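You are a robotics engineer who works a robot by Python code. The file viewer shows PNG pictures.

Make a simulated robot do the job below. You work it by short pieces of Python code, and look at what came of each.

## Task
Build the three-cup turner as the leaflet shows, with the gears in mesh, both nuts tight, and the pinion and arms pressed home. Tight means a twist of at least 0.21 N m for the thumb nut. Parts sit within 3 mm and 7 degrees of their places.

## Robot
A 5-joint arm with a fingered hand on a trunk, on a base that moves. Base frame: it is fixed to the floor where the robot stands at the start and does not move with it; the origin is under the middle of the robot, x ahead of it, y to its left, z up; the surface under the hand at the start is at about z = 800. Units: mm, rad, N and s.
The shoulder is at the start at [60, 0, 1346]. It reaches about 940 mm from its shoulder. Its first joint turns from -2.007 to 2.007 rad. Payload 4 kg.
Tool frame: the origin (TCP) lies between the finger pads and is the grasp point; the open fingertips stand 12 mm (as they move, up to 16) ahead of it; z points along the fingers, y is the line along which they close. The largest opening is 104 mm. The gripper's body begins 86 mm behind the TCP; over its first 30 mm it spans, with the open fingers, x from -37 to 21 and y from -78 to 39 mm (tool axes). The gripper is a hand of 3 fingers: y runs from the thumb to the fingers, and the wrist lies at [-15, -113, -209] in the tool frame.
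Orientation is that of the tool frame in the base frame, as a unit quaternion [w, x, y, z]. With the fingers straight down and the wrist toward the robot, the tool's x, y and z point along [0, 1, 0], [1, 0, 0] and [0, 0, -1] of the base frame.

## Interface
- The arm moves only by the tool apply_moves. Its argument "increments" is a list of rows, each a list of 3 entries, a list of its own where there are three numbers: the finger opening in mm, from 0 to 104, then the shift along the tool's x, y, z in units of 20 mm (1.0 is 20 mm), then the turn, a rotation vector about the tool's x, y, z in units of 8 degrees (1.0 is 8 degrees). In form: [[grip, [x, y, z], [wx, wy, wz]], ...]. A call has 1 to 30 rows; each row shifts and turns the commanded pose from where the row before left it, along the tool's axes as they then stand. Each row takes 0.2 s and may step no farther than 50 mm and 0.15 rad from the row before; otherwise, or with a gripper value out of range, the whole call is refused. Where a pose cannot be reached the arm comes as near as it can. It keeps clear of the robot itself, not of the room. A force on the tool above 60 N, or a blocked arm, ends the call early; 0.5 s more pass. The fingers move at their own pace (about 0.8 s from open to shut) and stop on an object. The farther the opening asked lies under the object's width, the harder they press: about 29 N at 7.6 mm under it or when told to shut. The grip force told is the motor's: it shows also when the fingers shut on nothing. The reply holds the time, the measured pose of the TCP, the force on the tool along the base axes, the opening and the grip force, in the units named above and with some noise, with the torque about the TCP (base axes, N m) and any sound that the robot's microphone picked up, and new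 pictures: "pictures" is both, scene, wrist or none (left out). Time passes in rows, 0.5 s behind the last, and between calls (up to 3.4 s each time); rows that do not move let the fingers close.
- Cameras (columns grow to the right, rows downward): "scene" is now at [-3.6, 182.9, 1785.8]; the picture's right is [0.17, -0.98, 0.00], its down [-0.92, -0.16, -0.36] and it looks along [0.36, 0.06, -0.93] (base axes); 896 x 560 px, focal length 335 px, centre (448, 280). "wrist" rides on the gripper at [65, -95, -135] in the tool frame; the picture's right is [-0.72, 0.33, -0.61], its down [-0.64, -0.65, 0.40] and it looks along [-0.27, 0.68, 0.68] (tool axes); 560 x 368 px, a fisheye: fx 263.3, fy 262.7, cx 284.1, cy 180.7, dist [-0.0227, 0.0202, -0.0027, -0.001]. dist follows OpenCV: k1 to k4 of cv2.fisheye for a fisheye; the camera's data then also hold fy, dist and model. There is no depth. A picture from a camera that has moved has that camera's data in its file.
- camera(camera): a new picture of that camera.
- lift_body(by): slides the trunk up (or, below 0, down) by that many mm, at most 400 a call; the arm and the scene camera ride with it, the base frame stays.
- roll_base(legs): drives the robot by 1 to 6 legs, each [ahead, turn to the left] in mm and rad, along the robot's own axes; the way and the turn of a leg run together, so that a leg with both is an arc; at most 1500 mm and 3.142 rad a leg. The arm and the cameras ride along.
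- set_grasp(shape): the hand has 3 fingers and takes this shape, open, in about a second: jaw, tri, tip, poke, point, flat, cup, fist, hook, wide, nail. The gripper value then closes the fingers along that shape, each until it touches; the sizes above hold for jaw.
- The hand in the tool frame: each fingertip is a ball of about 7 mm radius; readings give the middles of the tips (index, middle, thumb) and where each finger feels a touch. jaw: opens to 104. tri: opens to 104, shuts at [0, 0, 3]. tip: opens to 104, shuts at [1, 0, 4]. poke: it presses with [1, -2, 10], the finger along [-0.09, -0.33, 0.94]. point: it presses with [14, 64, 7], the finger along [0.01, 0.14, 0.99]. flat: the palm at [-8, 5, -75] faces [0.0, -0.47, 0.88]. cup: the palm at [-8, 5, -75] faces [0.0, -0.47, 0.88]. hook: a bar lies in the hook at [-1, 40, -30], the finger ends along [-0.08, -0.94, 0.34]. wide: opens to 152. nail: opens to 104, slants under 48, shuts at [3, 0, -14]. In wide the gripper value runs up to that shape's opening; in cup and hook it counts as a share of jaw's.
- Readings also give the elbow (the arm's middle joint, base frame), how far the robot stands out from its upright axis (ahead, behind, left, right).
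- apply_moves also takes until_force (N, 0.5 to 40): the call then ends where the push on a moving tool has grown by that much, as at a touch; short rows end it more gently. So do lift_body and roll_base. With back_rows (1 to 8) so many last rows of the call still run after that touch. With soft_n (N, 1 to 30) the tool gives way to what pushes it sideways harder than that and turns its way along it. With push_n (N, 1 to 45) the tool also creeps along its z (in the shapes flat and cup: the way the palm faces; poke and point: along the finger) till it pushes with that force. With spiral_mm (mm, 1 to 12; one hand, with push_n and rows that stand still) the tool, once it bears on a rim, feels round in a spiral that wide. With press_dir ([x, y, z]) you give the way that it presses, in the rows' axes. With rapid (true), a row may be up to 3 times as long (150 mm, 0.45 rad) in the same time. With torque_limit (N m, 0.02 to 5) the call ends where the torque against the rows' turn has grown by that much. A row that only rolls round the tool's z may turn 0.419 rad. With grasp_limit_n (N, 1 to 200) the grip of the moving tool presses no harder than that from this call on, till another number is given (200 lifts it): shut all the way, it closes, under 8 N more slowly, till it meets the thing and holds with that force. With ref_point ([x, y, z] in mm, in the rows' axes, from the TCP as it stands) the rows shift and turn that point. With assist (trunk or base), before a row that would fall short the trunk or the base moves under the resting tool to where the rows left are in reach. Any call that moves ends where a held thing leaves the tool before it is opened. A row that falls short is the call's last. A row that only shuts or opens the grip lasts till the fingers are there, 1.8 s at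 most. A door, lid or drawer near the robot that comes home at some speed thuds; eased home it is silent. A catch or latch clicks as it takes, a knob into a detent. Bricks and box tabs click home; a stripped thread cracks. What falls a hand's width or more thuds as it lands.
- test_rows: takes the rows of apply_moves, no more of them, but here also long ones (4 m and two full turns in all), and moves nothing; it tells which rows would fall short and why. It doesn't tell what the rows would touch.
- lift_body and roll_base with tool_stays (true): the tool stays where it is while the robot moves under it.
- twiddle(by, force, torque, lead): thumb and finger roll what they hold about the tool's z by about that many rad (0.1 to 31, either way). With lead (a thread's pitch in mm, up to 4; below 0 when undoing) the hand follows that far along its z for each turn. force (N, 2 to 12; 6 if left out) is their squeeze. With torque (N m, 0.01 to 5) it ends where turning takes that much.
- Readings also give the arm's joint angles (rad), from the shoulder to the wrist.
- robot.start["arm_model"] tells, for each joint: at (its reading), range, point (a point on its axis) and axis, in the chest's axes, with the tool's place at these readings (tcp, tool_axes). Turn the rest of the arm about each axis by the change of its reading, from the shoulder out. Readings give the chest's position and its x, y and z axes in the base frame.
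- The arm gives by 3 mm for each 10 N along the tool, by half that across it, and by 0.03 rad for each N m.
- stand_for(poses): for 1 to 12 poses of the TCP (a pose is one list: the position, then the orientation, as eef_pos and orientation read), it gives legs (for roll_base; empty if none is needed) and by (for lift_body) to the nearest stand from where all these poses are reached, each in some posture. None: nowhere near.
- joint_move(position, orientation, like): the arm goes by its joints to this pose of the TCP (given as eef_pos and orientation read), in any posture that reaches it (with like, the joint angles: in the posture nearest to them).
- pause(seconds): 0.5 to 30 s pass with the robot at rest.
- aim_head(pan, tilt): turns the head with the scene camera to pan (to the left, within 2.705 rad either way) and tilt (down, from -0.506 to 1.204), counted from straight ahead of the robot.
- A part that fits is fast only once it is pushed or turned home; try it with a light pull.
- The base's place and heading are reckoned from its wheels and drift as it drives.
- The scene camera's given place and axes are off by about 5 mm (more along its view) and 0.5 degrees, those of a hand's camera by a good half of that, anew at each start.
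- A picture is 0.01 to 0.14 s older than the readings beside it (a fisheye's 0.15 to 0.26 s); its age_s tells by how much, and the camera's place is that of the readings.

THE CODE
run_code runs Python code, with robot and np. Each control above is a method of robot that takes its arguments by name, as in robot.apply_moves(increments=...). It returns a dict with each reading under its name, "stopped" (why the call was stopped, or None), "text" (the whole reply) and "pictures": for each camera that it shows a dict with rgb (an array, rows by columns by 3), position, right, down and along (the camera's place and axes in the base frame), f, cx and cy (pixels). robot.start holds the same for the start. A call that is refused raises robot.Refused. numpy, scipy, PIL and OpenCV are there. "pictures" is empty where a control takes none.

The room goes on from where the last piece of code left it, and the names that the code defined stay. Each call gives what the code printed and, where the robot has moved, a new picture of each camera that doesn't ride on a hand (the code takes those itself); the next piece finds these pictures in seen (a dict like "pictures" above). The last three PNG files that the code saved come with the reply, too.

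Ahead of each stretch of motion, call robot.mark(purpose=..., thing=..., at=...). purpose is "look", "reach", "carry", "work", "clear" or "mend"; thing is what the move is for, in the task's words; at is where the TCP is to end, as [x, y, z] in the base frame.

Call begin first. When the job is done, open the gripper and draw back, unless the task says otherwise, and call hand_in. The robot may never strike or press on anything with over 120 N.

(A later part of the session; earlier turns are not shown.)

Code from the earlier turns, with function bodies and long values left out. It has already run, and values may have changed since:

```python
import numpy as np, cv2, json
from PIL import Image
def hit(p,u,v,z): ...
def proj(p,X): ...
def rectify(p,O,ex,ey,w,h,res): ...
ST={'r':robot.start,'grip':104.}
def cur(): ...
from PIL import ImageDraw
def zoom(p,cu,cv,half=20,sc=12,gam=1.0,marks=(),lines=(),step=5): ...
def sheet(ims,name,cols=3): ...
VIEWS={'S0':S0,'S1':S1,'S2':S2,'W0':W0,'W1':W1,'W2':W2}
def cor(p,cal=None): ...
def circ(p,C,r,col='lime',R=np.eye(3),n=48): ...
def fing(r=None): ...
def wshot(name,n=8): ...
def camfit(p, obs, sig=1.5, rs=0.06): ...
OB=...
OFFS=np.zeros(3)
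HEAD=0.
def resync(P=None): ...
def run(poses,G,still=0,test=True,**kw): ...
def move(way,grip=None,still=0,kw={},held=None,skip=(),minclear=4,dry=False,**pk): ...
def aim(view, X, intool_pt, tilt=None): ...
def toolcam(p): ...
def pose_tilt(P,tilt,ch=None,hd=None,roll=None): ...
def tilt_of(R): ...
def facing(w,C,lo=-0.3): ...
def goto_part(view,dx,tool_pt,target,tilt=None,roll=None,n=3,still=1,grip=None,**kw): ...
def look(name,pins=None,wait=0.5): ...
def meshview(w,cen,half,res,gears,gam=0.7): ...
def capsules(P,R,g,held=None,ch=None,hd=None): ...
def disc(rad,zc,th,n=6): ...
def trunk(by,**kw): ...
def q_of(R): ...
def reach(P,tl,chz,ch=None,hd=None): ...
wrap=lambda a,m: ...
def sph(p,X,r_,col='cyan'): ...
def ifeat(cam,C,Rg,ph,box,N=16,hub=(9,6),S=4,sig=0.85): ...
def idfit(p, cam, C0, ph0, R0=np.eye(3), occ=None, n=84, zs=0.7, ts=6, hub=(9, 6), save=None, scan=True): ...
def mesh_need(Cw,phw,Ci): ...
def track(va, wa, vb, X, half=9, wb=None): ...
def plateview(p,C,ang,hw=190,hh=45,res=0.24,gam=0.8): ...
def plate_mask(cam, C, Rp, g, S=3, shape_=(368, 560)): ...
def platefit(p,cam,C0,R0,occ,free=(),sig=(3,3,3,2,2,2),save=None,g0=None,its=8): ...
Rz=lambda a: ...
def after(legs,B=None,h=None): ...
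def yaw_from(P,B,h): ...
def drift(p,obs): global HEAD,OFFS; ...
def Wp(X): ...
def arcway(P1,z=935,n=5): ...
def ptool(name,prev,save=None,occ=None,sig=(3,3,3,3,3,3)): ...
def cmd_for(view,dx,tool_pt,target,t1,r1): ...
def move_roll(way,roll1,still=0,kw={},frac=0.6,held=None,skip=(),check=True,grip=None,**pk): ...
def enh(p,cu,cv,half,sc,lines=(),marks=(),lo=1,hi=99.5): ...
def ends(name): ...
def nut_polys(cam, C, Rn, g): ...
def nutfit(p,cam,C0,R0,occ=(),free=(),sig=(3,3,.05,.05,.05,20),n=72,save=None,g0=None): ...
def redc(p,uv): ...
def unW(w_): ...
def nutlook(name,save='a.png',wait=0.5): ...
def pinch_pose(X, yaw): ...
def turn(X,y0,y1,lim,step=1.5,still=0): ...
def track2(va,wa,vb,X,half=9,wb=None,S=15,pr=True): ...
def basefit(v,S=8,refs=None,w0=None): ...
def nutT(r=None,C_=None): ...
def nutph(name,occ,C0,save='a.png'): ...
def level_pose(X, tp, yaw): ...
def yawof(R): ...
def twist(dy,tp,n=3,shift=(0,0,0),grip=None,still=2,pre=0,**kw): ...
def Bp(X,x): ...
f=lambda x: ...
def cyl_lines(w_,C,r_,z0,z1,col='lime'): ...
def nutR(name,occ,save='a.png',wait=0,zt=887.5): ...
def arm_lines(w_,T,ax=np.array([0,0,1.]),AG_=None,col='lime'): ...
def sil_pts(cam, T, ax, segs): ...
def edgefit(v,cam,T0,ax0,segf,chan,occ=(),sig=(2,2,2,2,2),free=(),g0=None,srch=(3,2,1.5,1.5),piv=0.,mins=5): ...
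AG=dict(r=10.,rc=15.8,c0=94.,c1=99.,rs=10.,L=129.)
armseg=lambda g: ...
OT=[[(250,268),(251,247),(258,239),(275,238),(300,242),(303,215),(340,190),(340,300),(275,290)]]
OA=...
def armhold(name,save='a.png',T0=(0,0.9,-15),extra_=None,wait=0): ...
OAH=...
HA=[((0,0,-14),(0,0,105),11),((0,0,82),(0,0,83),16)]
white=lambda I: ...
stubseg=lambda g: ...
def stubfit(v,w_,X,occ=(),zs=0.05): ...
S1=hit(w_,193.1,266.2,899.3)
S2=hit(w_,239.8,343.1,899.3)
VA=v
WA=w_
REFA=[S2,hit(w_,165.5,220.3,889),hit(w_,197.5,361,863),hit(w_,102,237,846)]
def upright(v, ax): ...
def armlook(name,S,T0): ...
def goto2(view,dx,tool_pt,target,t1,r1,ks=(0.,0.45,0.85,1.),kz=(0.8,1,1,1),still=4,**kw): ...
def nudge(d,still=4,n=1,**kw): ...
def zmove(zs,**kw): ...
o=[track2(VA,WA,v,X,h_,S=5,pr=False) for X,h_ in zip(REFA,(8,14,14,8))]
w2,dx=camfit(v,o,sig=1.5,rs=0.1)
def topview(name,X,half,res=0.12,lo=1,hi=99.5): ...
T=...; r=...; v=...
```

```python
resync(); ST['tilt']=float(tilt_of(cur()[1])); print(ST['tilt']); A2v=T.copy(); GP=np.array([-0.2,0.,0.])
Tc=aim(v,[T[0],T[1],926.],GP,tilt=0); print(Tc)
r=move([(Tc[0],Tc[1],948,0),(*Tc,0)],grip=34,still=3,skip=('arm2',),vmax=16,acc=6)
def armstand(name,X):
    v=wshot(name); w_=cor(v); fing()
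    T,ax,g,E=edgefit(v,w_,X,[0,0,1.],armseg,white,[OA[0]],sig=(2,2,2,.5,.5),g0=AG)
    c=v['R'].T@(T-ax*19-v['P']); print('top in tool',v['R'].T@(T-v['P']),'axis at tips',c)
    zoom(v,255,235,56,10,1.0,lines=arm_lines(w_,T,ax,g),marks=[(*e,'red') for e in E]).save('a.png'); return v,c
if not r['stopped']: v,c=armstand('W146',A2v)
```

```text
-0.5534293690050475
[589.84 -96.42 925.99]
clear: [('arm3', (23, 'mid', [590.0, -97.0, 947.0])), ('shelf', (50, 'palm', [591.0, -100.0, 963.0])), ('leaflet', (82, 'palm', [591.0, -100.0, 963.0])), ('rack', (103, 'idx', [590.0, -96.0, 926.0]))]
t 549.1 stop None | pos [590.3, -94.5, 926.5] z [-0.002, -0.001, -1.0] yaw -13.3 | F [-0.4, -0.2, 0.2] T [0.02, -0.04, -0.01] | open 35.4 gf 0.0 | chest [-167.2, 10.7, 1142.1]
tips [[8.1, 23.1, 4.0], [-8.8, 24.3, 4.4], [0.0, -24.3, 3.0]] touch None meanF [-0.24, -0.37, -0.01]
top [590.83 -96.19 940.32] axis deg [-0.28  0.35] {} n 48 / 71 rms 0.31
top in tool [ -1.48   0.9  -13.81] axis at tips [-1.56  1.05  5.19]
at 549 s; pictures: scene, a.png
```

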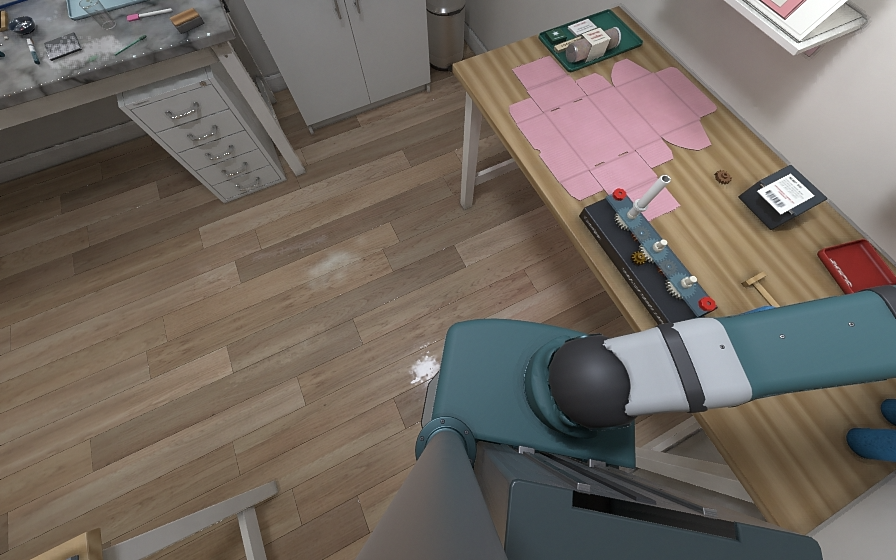

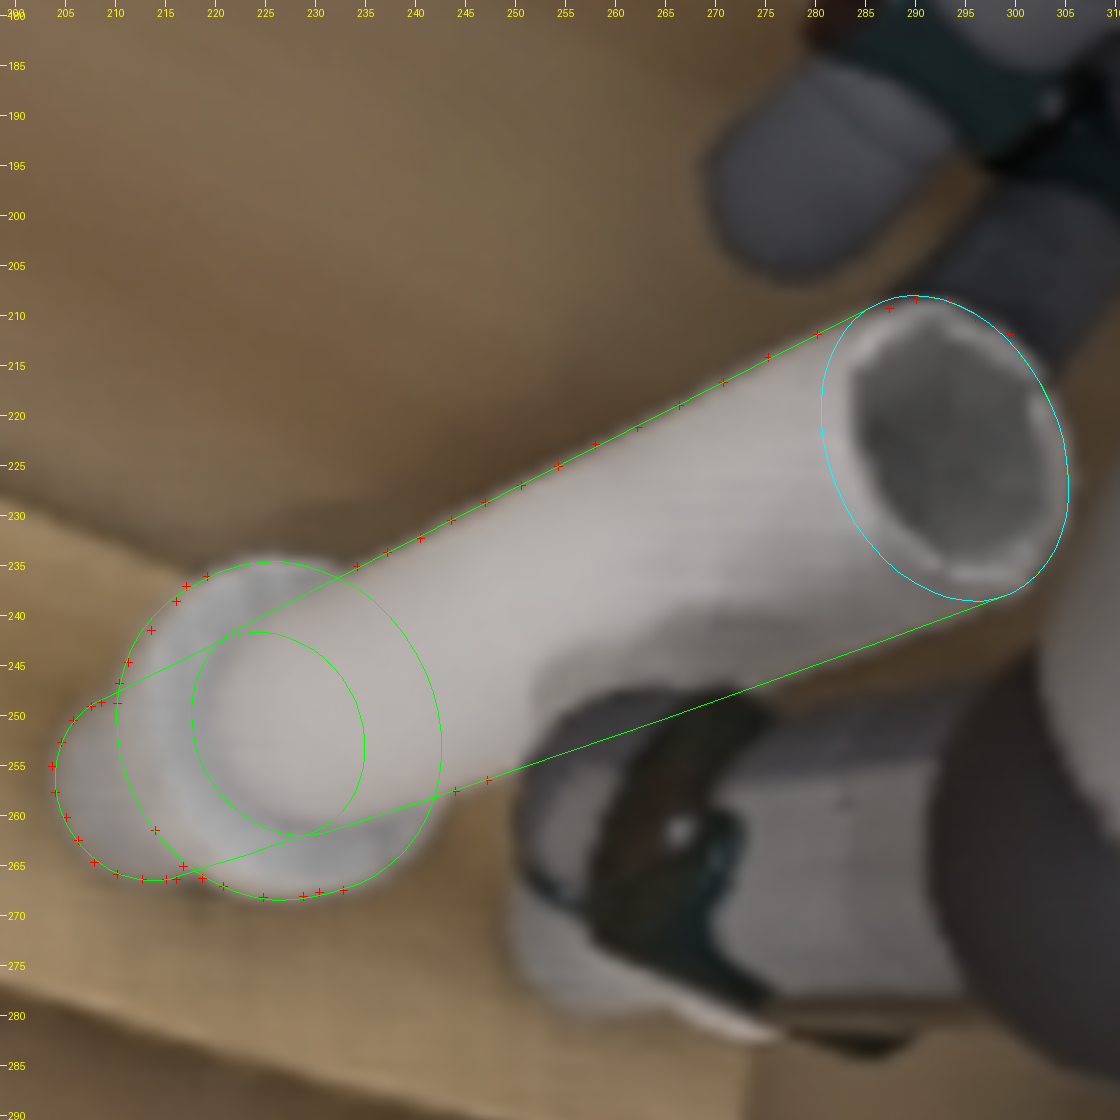

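```python
def fetch_arm(c,S,nm,label):
    Pc,Rc=ST['cmd']; P1_=Pc+Rc@np.array([c[0]+0.2,c[1]-0.3,0])
    r=run([(P1_,pose_tilt(P1_,0))]*2,[27,0],still=3,grasp_limit_n=6); fing()
    if r['stopped'] or r['opening']<10: return r
    OB.pop(nm,None); robot.mark(purpose='carry',thing=label,at=[float(S[0]),float(S[1]),995.])
    r=move([P1_+[0,0,36]],vmax=10,acc=4,v1=9,kw=dict(until_force=6))
    if r['stopped']: return r
    Pc=ST['cmd'][0]; E1=S+pose_tilt(S,0)@np.array([-11,14,0])+[0,0,114.4+13]
    r=move([Pc+[0,0,50],(500,(Pc[1]*2+E1[1])/3,1038),(E1[0]+45,E1[1]-35,1036),E1],still=4,held=HA,rad=45,vmax=38,acc=9,v0=12); fing(); return r
r=fetch_arm(c,S2,'arm2','second white arm')
if not r['stopped']:
    v,T,ax,foot=armhold('W147','a.png',T0=(-0.2,-1.2,-14.)); w_=cor(v); u=proj(w_,S2)
    Image.fromarray(v['rgb']).resize((1400,920),Image.LANCZOS).save('b.png')
    enh(v,u[0],u[1],20,24,lines=[circ(w_,S2,7.2),circ(w_,S2-[0,0,17.3],11,'red')],marks=[u]).save('c.png'); print(u)
```

```text
t 551.3 stop None | pos [590.1, -97.1, 926.9] z [-0.003, -0.002, -1.0] yaw -13.3 | F [-1.3, 0.0, 0.3] T [0.0, -0.01, -0.01] | open 15.3 gf 5.0 | chest [-167.3, 10.7, 1142.1]
tips [[8.5, 13.2, 4.1], [-8.6, 14.5, 4.0], [-0.3, -15.7, 2.5]] touch [[5.2, 8.6, 3.4], [-4.6, 8.8, 3.7], [0.3, -10.2, 3.2]] meanF [0.17, 0.06, 0.36]
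clear: [('arm3', (22, 'mid', [590.0, -98.0, 927.0])), ('shelf', (52, 'palm', [590.0, -98.0, 962.0])), ('leaflet', (83, 'palm', [590.0, -98.0, 962.0])), ('rack', (104, 'idx', [590.0, -98.0, 927.0]))]
t 553.2 stop None | pos [590.8, -96.6, 961.5] z [-0.003, -0.002, -1.0] yaw -13.3 | F [-0.3, 0.0, -0.5] T [0.01, 0.0, 0.02] | open 15.3 gf 6.2 | chest [-167.2, 10.7, 1142.1]
clear: [('g2', (12, 'held', [287.0, 241.0, 1027.0])), ('arm3', (26, 'held', [590.0, -98.0, 966.0])), ('plate', (36, 'held', [287.0, 241.0, 1027.0])), ('rack', (39, 'held', [590.0, -98.0, 966.0]))]
t 557.5 stop None | pos [285.8, 241.2, 1025.6] z [-0.005, -0.004, -1.0] yaw 21.6 | F [-0.2, -0.7, 0.2] T [0.01, -0.02, 0.0] | open 13.2 gf 5.9 | chest [-167.4, 10.8, 1142.1]
tips [[9.3, 12.6, 3.7], [-8.0, 12.5, 3.0], [0.1, -15.4, 3.4]] touch [[6.2, 8.9, 4.3], [-4.9, 9.3, 4.4], [-0.1, -8.5, 2.2]] meanF [0.1, 0.26, -0.53]
top [  0.07   0.   -13.53] axis deg [ 0.29 -1.94] {} n 45 / 71 rms 0.40
foot in tool [ -0.58   4.37 115.4 ]
[192.89 262.33]
at 558 s; pictures: scene, a.png, b.png, c.png
```

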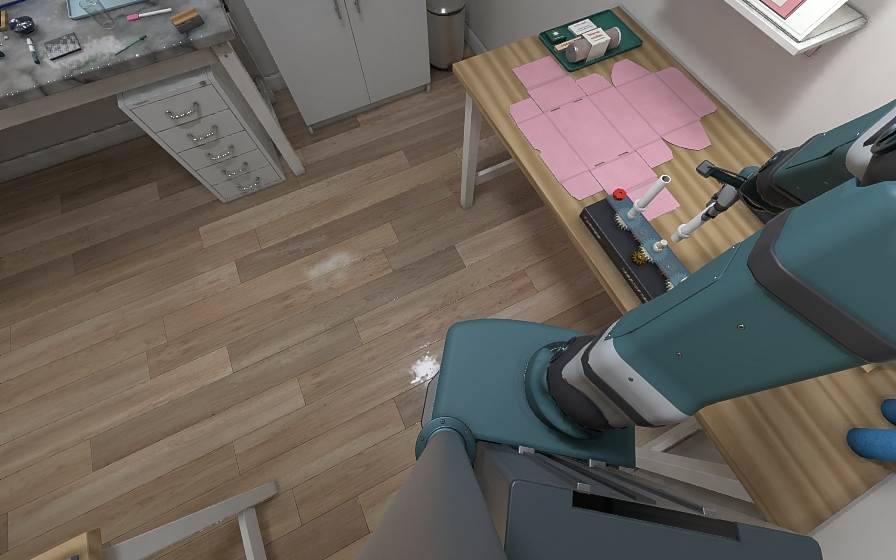

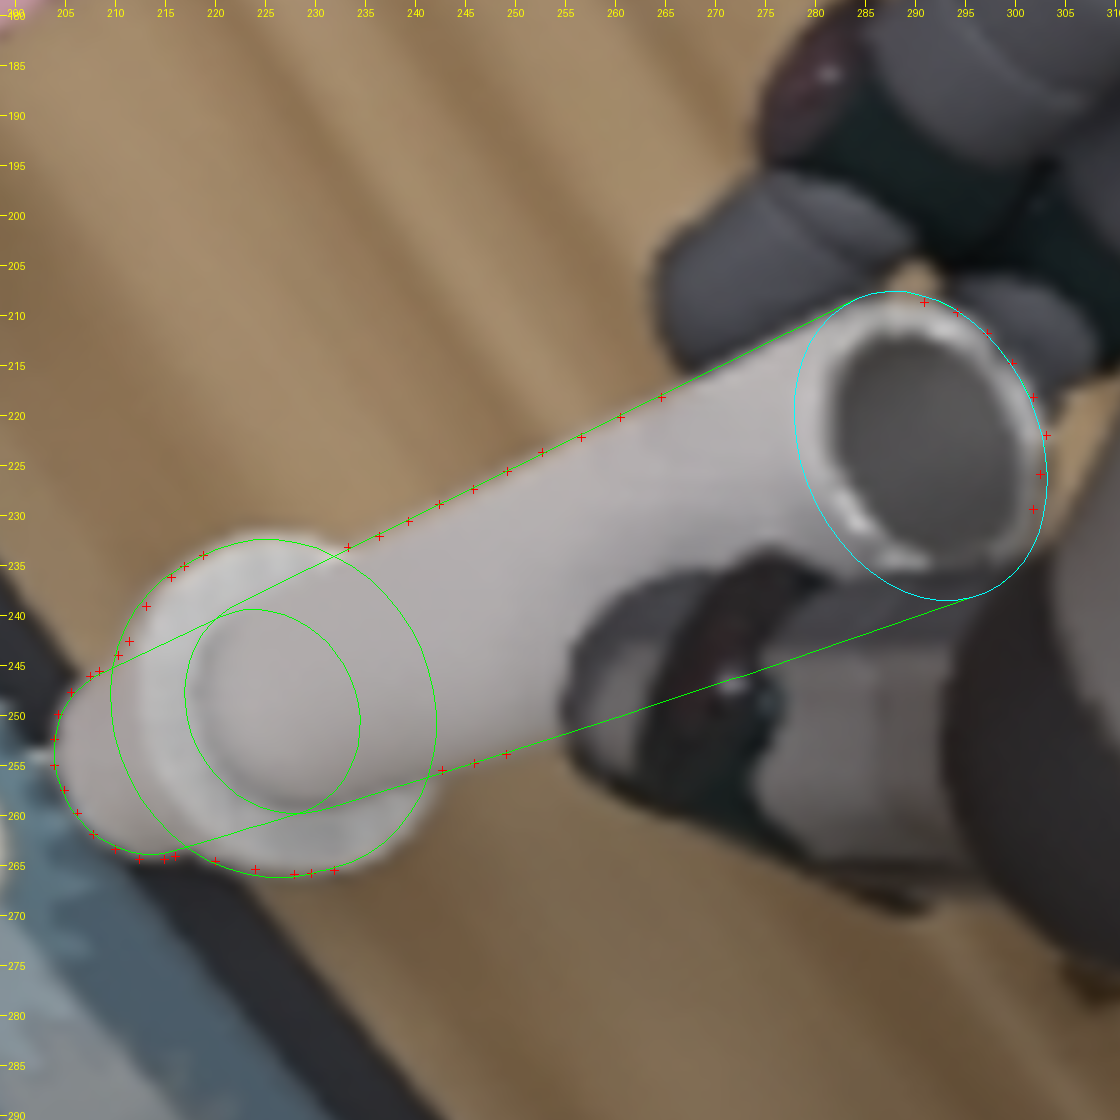

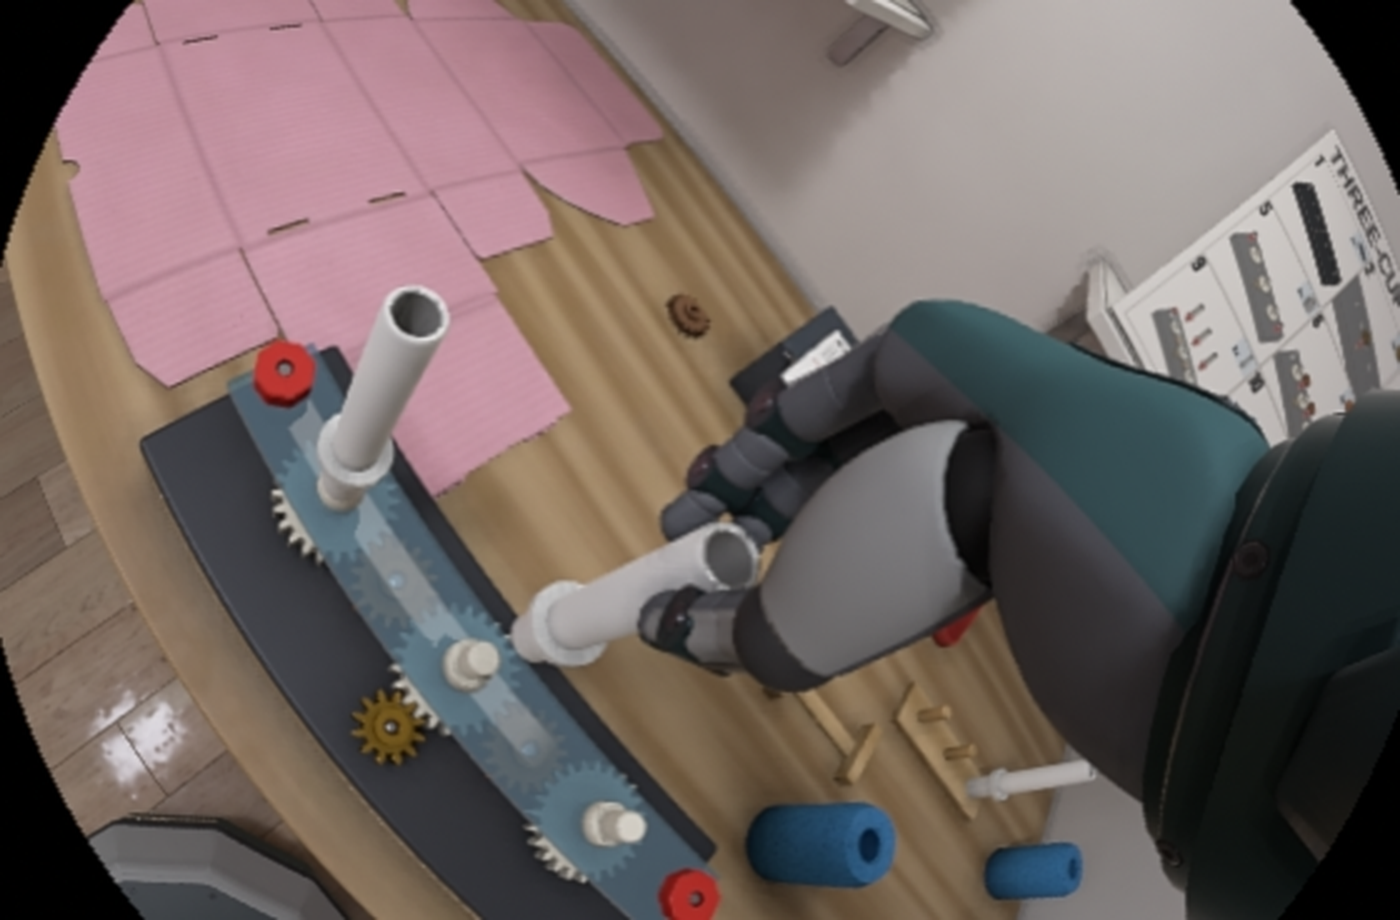

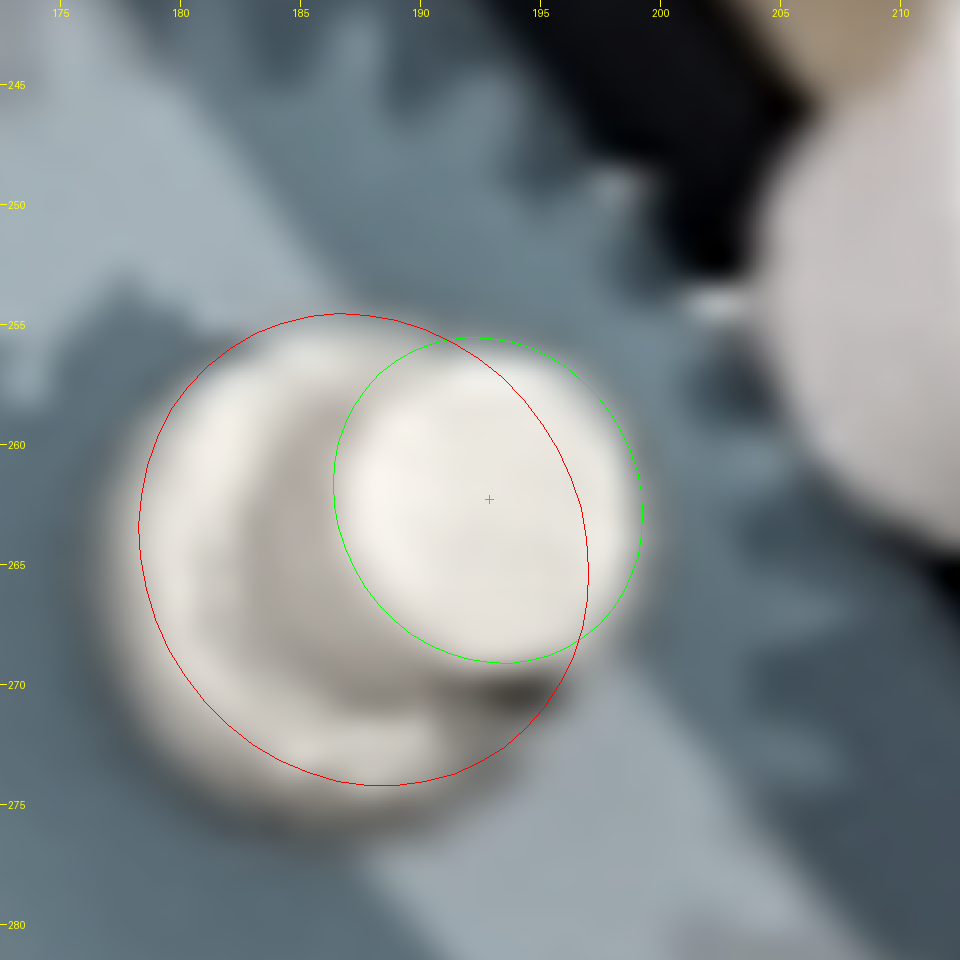

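```python
o=[track2(VA,WA,v,X,h_,S=5) for X,h_ in zip(REFA,(8,14,14,8))]; wfit,dxf=camfit(v,o,sig=1.5,rs=0.1)
zoff=float(np.clip(dxf[2],-1.5,1.5)); S2v=hit(w_,193.0,262.5,899.3-zoff); print(zoff,S2v)
VA2,WA2=v,w_; REFB=[hit(w_,630/2.5-.3,826/2.5-.3,899.3),hit(w_,284/2.5,369/2.5,889),hit(w_,390/2.5,727/2.5,863),hit(w_,143/2.5,443/2.5,846)]
def armlook(name,S,T0,va,wa_,refs,fz):
    v,T,ax,foot=armhold(name,'a.png',T0=T0); tc=toolcam(v); d=foot-tc['position']; foot=tc['position']+d*(fz-tc['position'][2])/d[2]
    o=[track2(va,wa_,v,X,h_,S=5,pr=False) for X,h_ in zip(refs,(9,14,14,8))]; w2,dx=camfit(v,o,sig=1.5,rs=0.1)
    Fc=w2['position']+np.c_[w2['right'],w2['down'],w2['along']]@np.c_[tc['right'],tc['down'],tc['along']].T@(foot-tc['position'])
    print('foot',Fc,'minus stub',Fc-S,'axis',np.degrees((v['R']@ax)[:2]).round(2))
    u=proj(w2,S); enh(v,u[0]+1,u[1],22,22,lines=[circ(w2,S,7.2),circ(w2,S-[0,0,17.3],11,'red'),circ(w2,S-[0,0,25],11,'orange'),circ(w2,Fc,10,'cyan')]).save('b.png')
    return v,T,ax,foot,np.r_[Fc-(v['P']+v['R']@foot),0,0,0],Fc
t1,r1=upright(v,ax); print(t1,r1); FZ=foot[2]; T0A=T.copy()
r=goto2(v,np.zeros(6),foot,S2v+[0,0,2.5],t1,r1,ks=(0.25,0.65,0.92,1),kz=(0.15,0.5,0.85,1))
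if not r['stopped']: v,T,ax,foot,dx,Fc=armlook('W148',S2v,T0A,VA2,WA2,REFB,FZ)
```

```text
track [270. 246. 899.] [-0.2  0. ] 0.94
track [258. 402. 889.] [ 0.2 -1.6] 0.78
track [225. 242. 863.] [ 0.6 -1. ] 0.67
track [188. 414. 846.] [ 0.8 -1. ] 0.99
cam shift [-0.65  0.43  1.51  0.02  0.01  0.02] res px [ 0.5  0.2 -0.1 -0.2 -0.4 -0.3 -0.   0.3]
1.5 [270.21 245.95 897.8 ]
-1.5576428211424795 0.7329566332614722
t 559.2 stop None | pos [269.8, 245.3, 1016.3] z [-0.029, -0.007, -1.0] yaw 22.2 | F [0.8, 0.1, -0.3] T [0.02, -0.02, 0.01] | open 13.2 gf 6.1 | chest [-167.3, 10.8, 1142.1]
top [ -0.05  -0.28 -14.27] axis deg [-0.68 -0.62] {} n 34 / 71 rms 0.61
foot in tool [  1.48   1.13 114.72]
cam shift [ 0.74  0.29 -0.65  0.03 -0.02 -0.08] res px [-0.1  0.1  0.   0.  -0.   0.   0.1 -0.1]
foot [268.04 246.6  900.28] minus stub [-2.17  0.65  2.48] axis [ 1.35 -0.48]
at 559 s; pictures: scene, a.png, b.png
```

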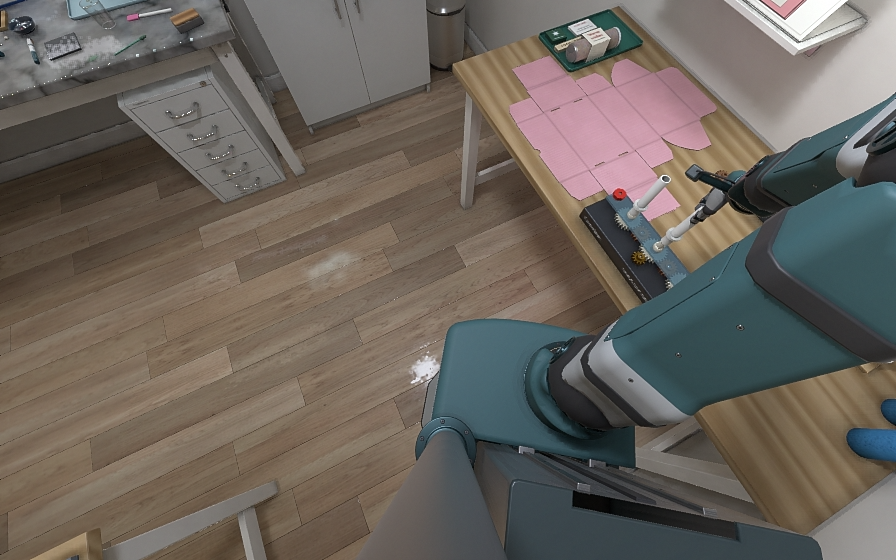

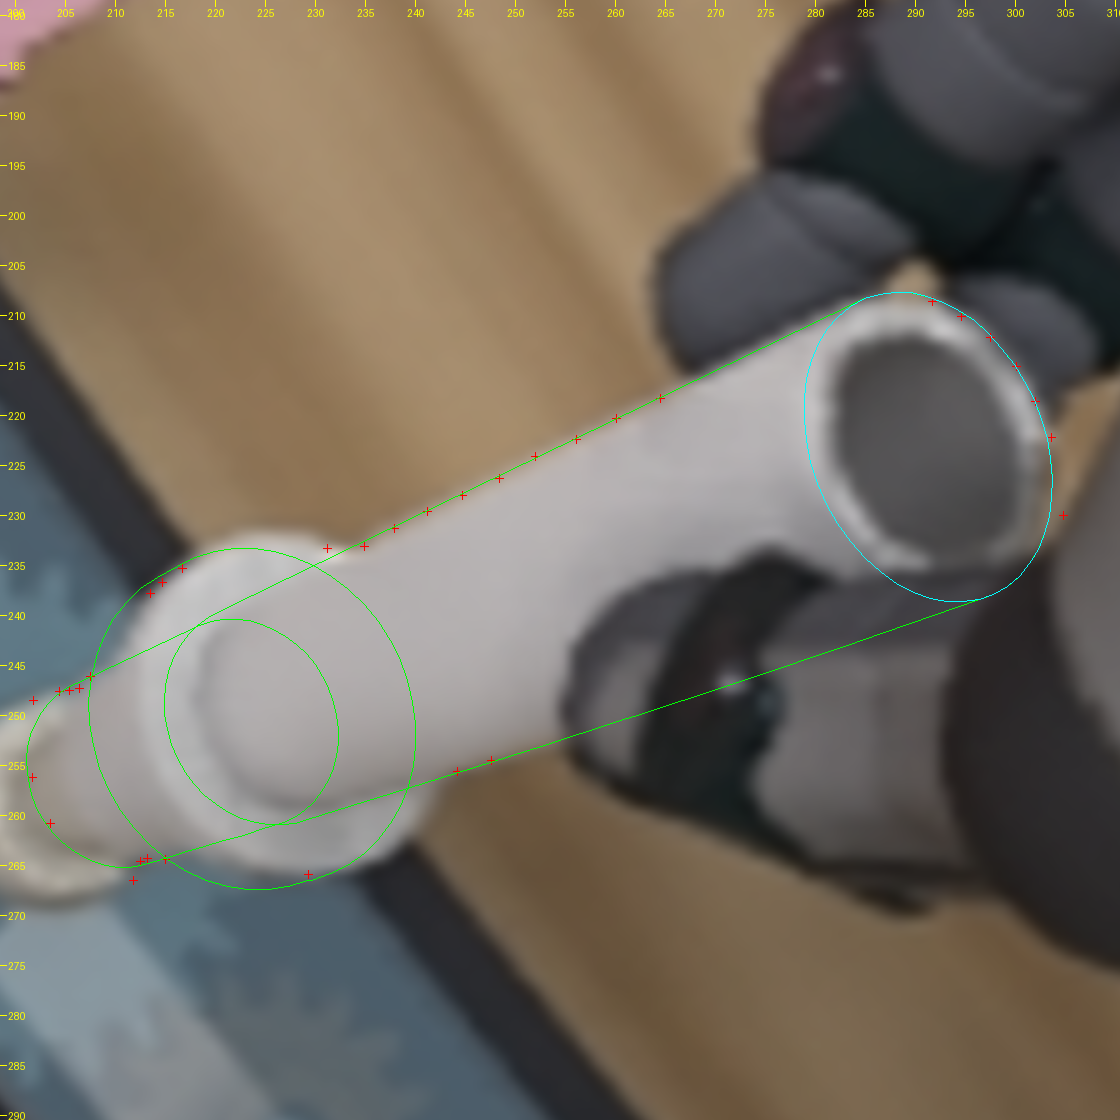

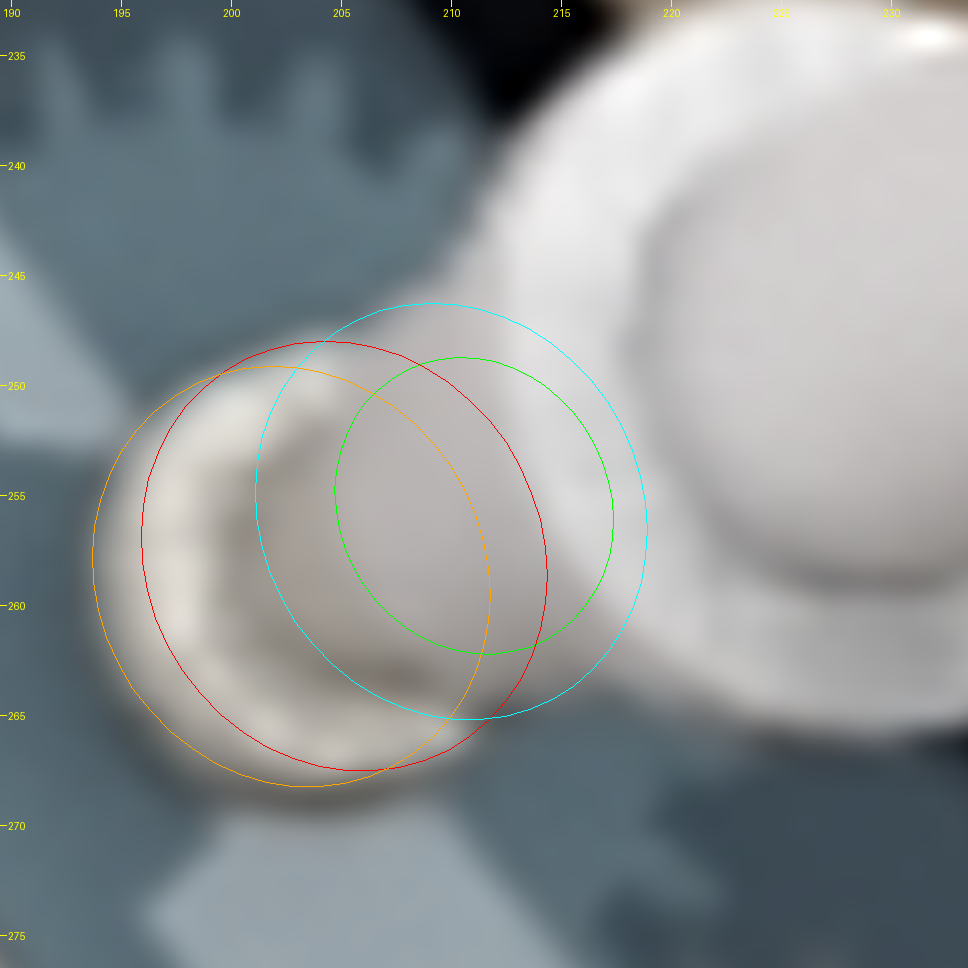

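```python
OFOOT=[[(190,240),(209,240),(209,248),(213,258),(219,266),(219,275),(190,275)]]
def armrefit(v,T0,ax0,save='a.png'):
    tc=toolcam(v); T,ax,g,E=edgefit(v,tc,T0,ax0,armseg,white,OAH+OFOOT,sig=(0.5,0.5,0.3,1,1),g0=AG,piv=19,srch=(2,1.5,1.2))
    if save: zoom(v,255,235,56,10,1.0,lines=arm_lines(tc,T,ax,g),marks=[(*e,'red') for e in E]).save(save)
    return T,ax,T-ax*AG['L']
def armlook(name,S,REF,va,wa_,refs,new=True):
    v=wshot(name) if new else VIEWS[name]; T0,ax0,foot0,fref=REF
    T,ax,f=armrefit(v,T0,ax0); foot=foot0+(f-fref); print('foot in tool',foot); tc=toolcam(v)
    o=[track2(va,wa_,v,X,h_,S=5,pr=False) for X,h_ in zip(refs,(9,14,14,8))]; w2,dx=camfit(v,o,sig=1.5,rs=0.1)
    Fc=w2['position']+np.c_[w2['right'],w2['down'],w2['along']]@np.c_[tc['right'],tc['down'],tc['along']].T@(foot-tc['position'])
    print('foot',Fc,'minus stub',Fc-S,'axis',np.degrees((v['R']@ax)[:2]).round(2))
    u=proj(w2,S); enh(v,u[0]+1,u[1],22,22,lines=[circ(w2,S,7.2),circ(w2,S-[0,0,17.3],11,'red'),circ(w2,S-[0,0,25],11,'orange'),circ(w2,Fc,10,'cyan')]).save('b.png')
    return v,Fc
def armref(name,T0):
    v=VIEWS[name]; tc=toolcam(v); T,ax,g,E=edgefit(v,tc,T0,[0,0,-1.],armseg,white,OAH,sig=(0.8,0.8,2,3,3),g0=AG,piv=19,srch=(4,3,2,1.5))
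    return T,ax,T-ax*AG['L'],armrefit(v,T,ax,None)[2]
REF2=armref('W147',(-0.2,-1.2,-14.)); print(REF2)
v,Fc=armlook('W148',S2v,REF2,VA2,WA2,REFB,new=False)
```

```text
top [  0.07   0.   -13.53] axis deg [ 0.29 -1.94] {} n 45 / 71 rms 0.40
top [  0.2   -0.09 -13.54] axis deg [ 0.67 -2.39] {} n 31 / 71 rms 0.31
(array([  0.07,   0.  , -13.53]), array([ 0.01, -0.03, -1.  ]), array([ -0.58,   4.37, 115.4 ]), array([ -1.31,   5.29, 115.34]))
top [  0.08  -0.13 -13.63] axis deg [ 0.51 -2.25] {} n 30 / 71 rms 0.31
foot in tool [ -0.35   4.03 115.32]
cam shift [ 0.74  0.29 -0.65  0.03 -0.02 -0.08] res px [-0.1  0.1  0.   0.  -0.   0.   0.1 -0.1]
foot [271.1  246.05 900.27] minus stub [0.89 0.1  2.47] axis [-0.61  0.01]
at 559 s; pictures: a.png, b.png
```

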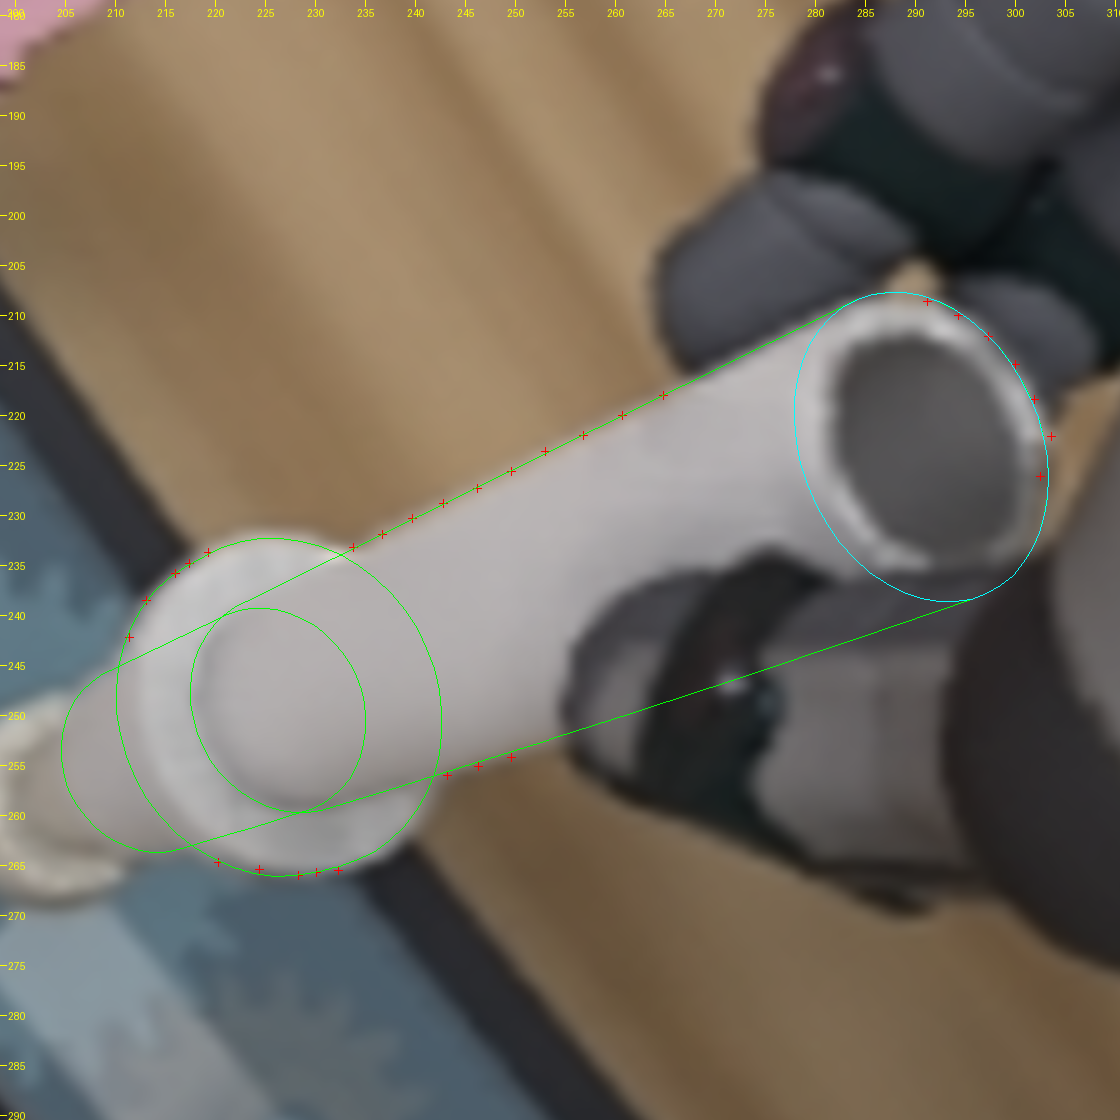

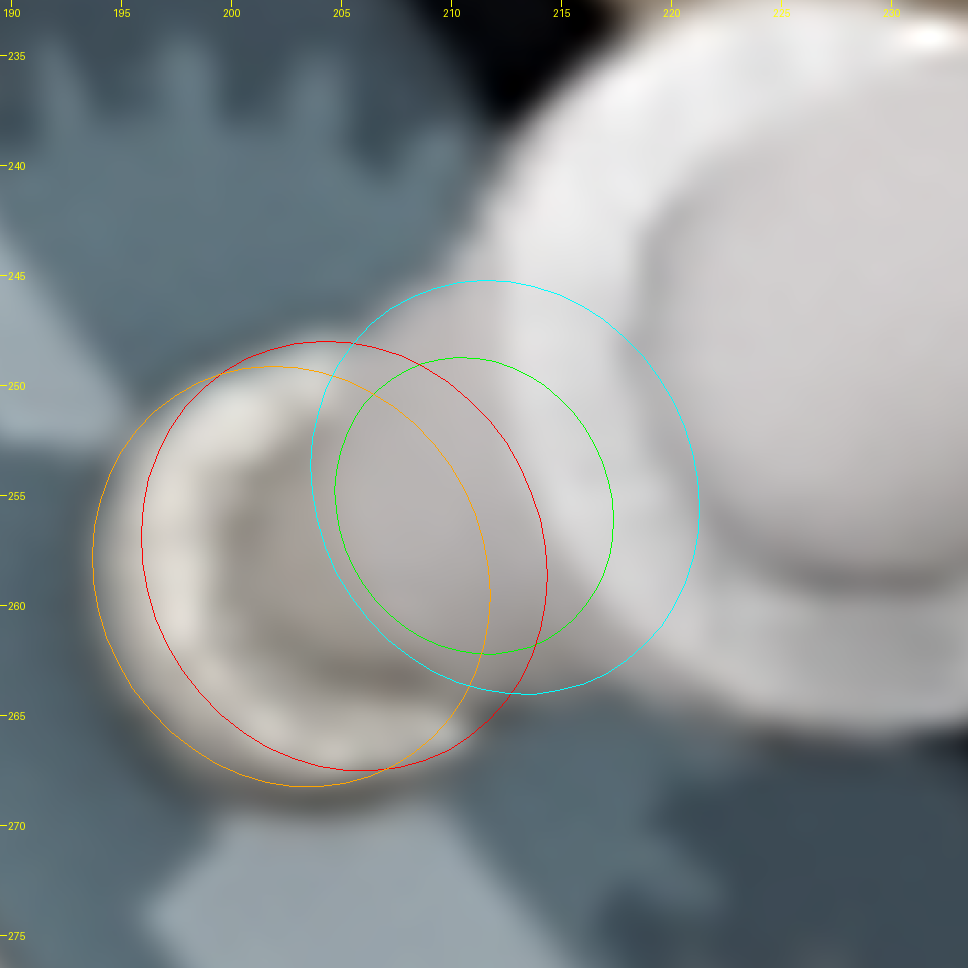

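```python
def seat_arm(d):
    Pc,Rc=ST['cmd']; t=ST['tilt']; d=np.array([d[0],d[1],0])
    Ps=[Pc+d+[0,0,-z] for z in (0.3,0.8,2.2,3.8,5.8,8.5,11.5,14.5,17.5,20.5,23.5,26)]
    r=run([(P_,pose_tilt(P_,t)) for P_ in Ps],[0]*len(Ps),still=2,until_force=3); ST['tilt']=t; fing(); return r
z0=ST['r']['eef_pos'][2]
r=seat_arm((-1.05,-0.1)); print('sank',z0-r['eef_pos'][2])
v,Fc=armlook('W149',S2v,REF2,VA2,WA2,REFB)
```

```text
t 562.1 stop stopped in row 12: the force on the tool changed by as much as was asked; the commanded pose now lies on the row's line, as far along as the tool got | pos [269.4, 245.5, 997.2] z [-0.028, -0.005, -1.0] yaw 22.2 | F [0.2, -0.5, -0.5] T [0.05, 0.0, 0.02] | open 16.6 gf 6.3 | chest [-167.4, 10.8, 1142.1]
   >> heard: snap
   >> stopped in row 12: the force on the tool changed by as much as was asked; the commanded pose now lies on the row's line, as far along as the tool got
tips [[9.3, 12.6, 3.7], [-10.3, 12.9, 3.2], [0.0, -14.9, 1.9]] touch [[6.0, 9.4, 3.9], [-6.0, 8.5, 3.9], [-0.2, -9.1, 2.1]] meanF None
sank 19.09999999999991
top [ -0.56   0.53 -14.33] axis deg [ 0.05 -1.09] {} n 29 / 71 rms 0.32
foot in tool [  0.05   2.07 114.7 ]
cam shift [ 0.7   0.26 -1.02  0.02 -0.02 -0.07] res px [-0.1  0.   0.  -0.1 -0.1  0.   0.1  0. ]
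foot [268.87 245.81 881.41] minus stub [ -1.34  -0.14 -16.39] axis [ 0.53 -0.01]
at 562 s; pictures: scene, a.png, b.png
```

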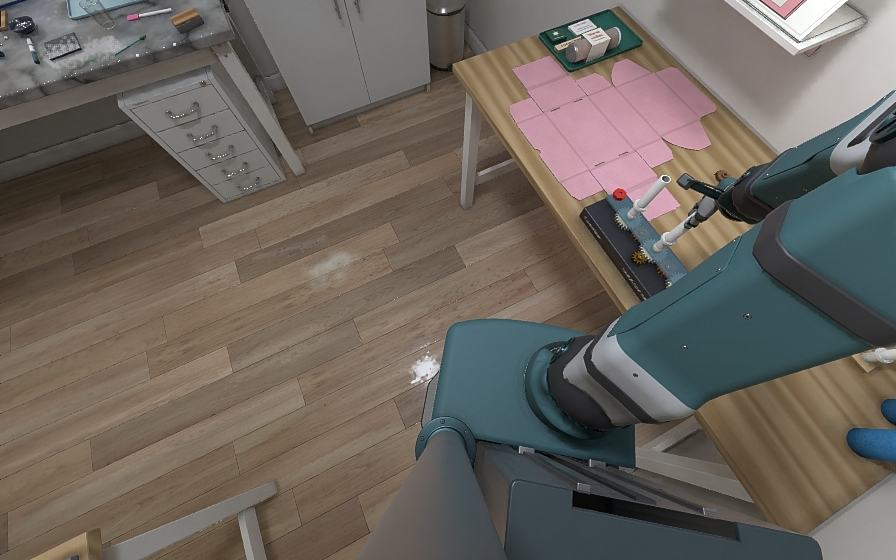

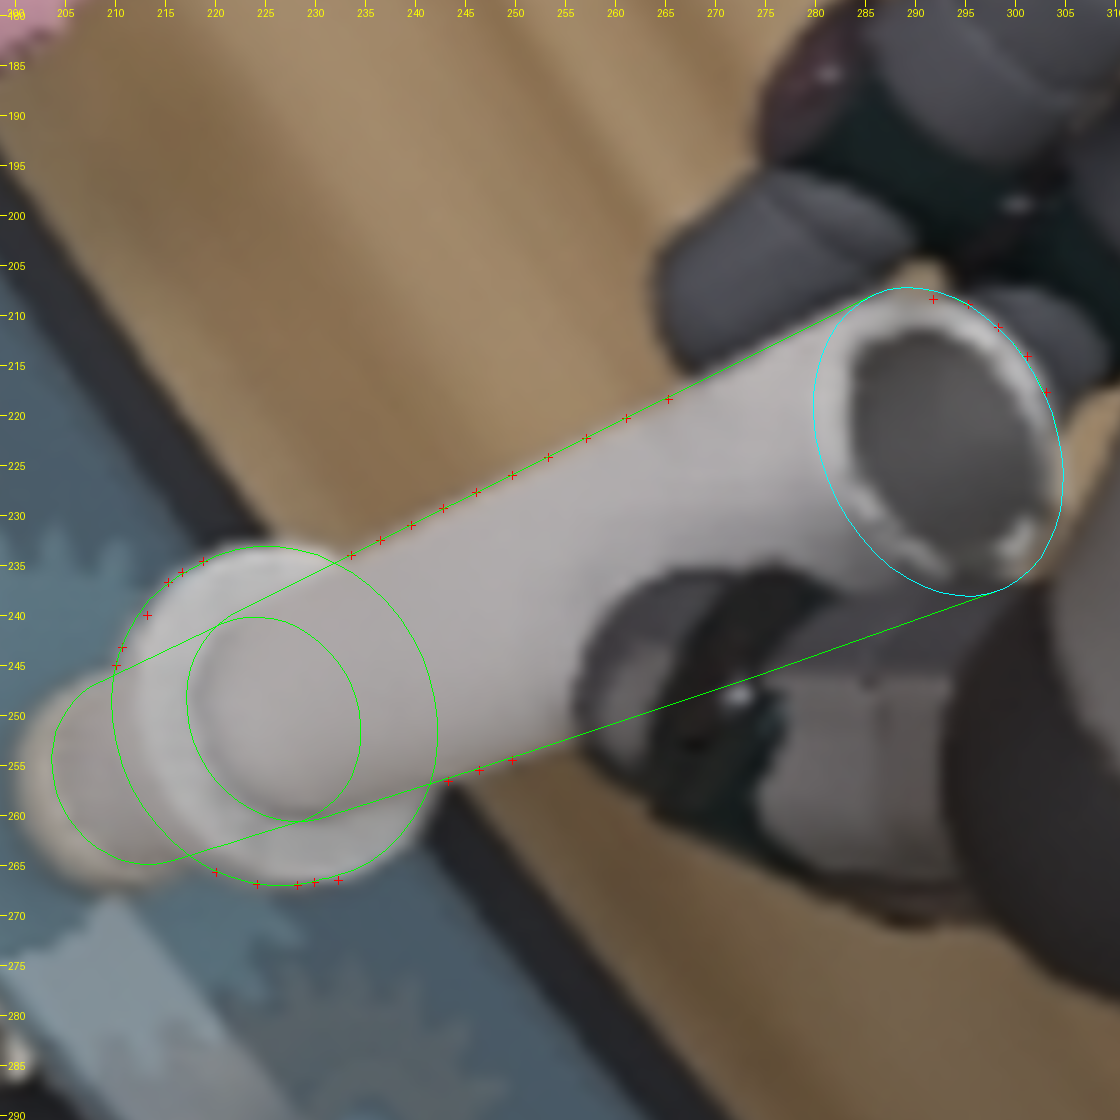

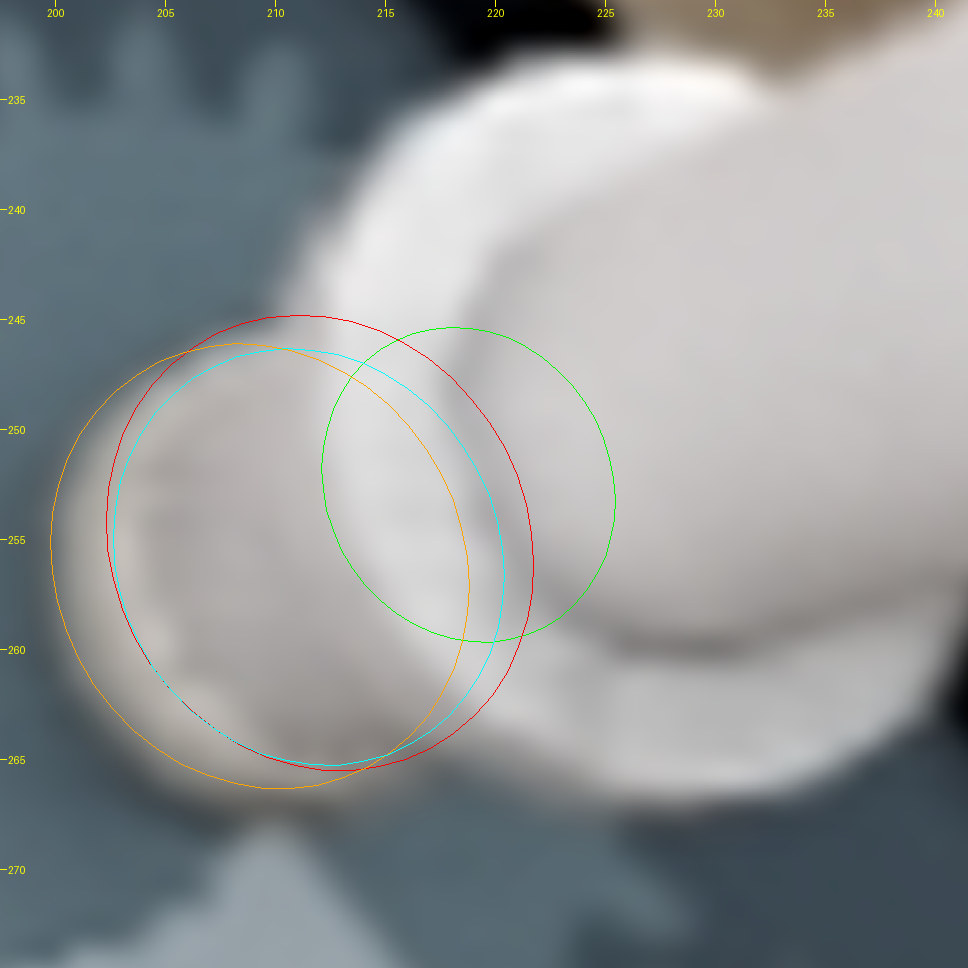

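```python
def tview(name,X,half,res,va,wa_,refs):
    v=VIEWS[name]; o=[track2(va,wa_,v,X_,h_,S=5,pr=False) for X_,h_ in zip(refs,(9,14,14,8))]; w2,dx=camfit(v,o,sig=1.5,rs=0.1); print(name,'TCP',v['P']+dx[:3])
    I=rectify({**w2,'rgb':v['rgb']},(X[0]+half,X[1]+half,X[2]),(0,-1,0),(-1,0,0),2*half,2*half,res); im=Image.fromarray(I); d=ImageDraw.Draw(im); c=half/res
    for r_ in(11,33): d.ellipse([c-r_/res,c-r_/res,c+r_/res,c+r_/res],outline='lime')
    return im
def press_pull(label,S,n1,n2,va,wa_,refs):
    robot.mark(purpose='work',thing=label,at=[float(S[0]),float(S[1]),995.])
    r=zmove([0,0,-1.5,-3,-4.5,-6,-7.5,-9,-10.5],until_force=12,grasp_limit_n=13,still=1); wshot(n1)
    r=zmove([2,4,5.3],still=3); wshot(n2)
    sheet([tview(n,[S[0],S[1],859],42,0.11,va,wa_,refs) for n in(n1,n2)],'a.png',2)
press_pull('second white arm',S2v,'W150','W151',VA2,WA2,REFB)
```

```text
t 564.3 stop stopped in row 8: the force on the tool changed by as much as was asked; the commanded pose now lies on the row's line, as far along as the tool got | pos [269.3, 246.7, 995.7] z [-0.027, -0.004, -1.0] yaw 22.2 | F [-0.3, -0.5, 2.8] T [0.01, -0.07, 0.01] | open 15.7 gf 13.3 | chest [-167.6, 10.7, 1142.0]
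   >> stopped in row 8: the force on the tool changed by as much as was asked; the commanded pose now lies on the row's line, as far along as the tool got
tips [[9.3, 12.6, 3.7], [-10.3, 12.9, 3.2], [-0.4, -14.4, 2.4]] touch [[6.4, 9.0, 3.6], [-6.2, 8.0, 3.8], [0.1, -9.0, 1.7]] meanF None
t 565.5 stop None | pos [269.3, 245.6, 1000.6] z [-0.029, -0.007, -1.0] yaw 22.2 | F [-0.7, 0.3, -1.7] T [0.03, -0.01, 0.0] | open 15.7 gf 12.7 | chest [-167.3, 10.8, 1142.1]
tips [[9.0, 13.3, 2.5], [-10.3, 12.9, 3.2], [-0.4, -14.4, 2.4]] touch [[6.6, 9.4, 3.0], [-5.7, 8.1, 4.9], [0.1, -9.3, 2.3]] meanF [0.03, -0.35, -1.25]
cam shift [ 0.89 -0.54 -0.53  0.   -0.01 -0.02] res px [-0.1 -0.   0.  -0.   0.1  0.1  0.  -0. ]
W150 TCP [270.23 246.18 995.21]
cam shift [-0.37  0.33 -0.22  0.04  0.01 -0.06] res px [-0.1  0.   0.1 -0.1 -0.   0.1  0.1 -0. ]
W151 TCP [ 268.72  245.97 1000.55]
at 566 s; pictures: scene, a.png
```

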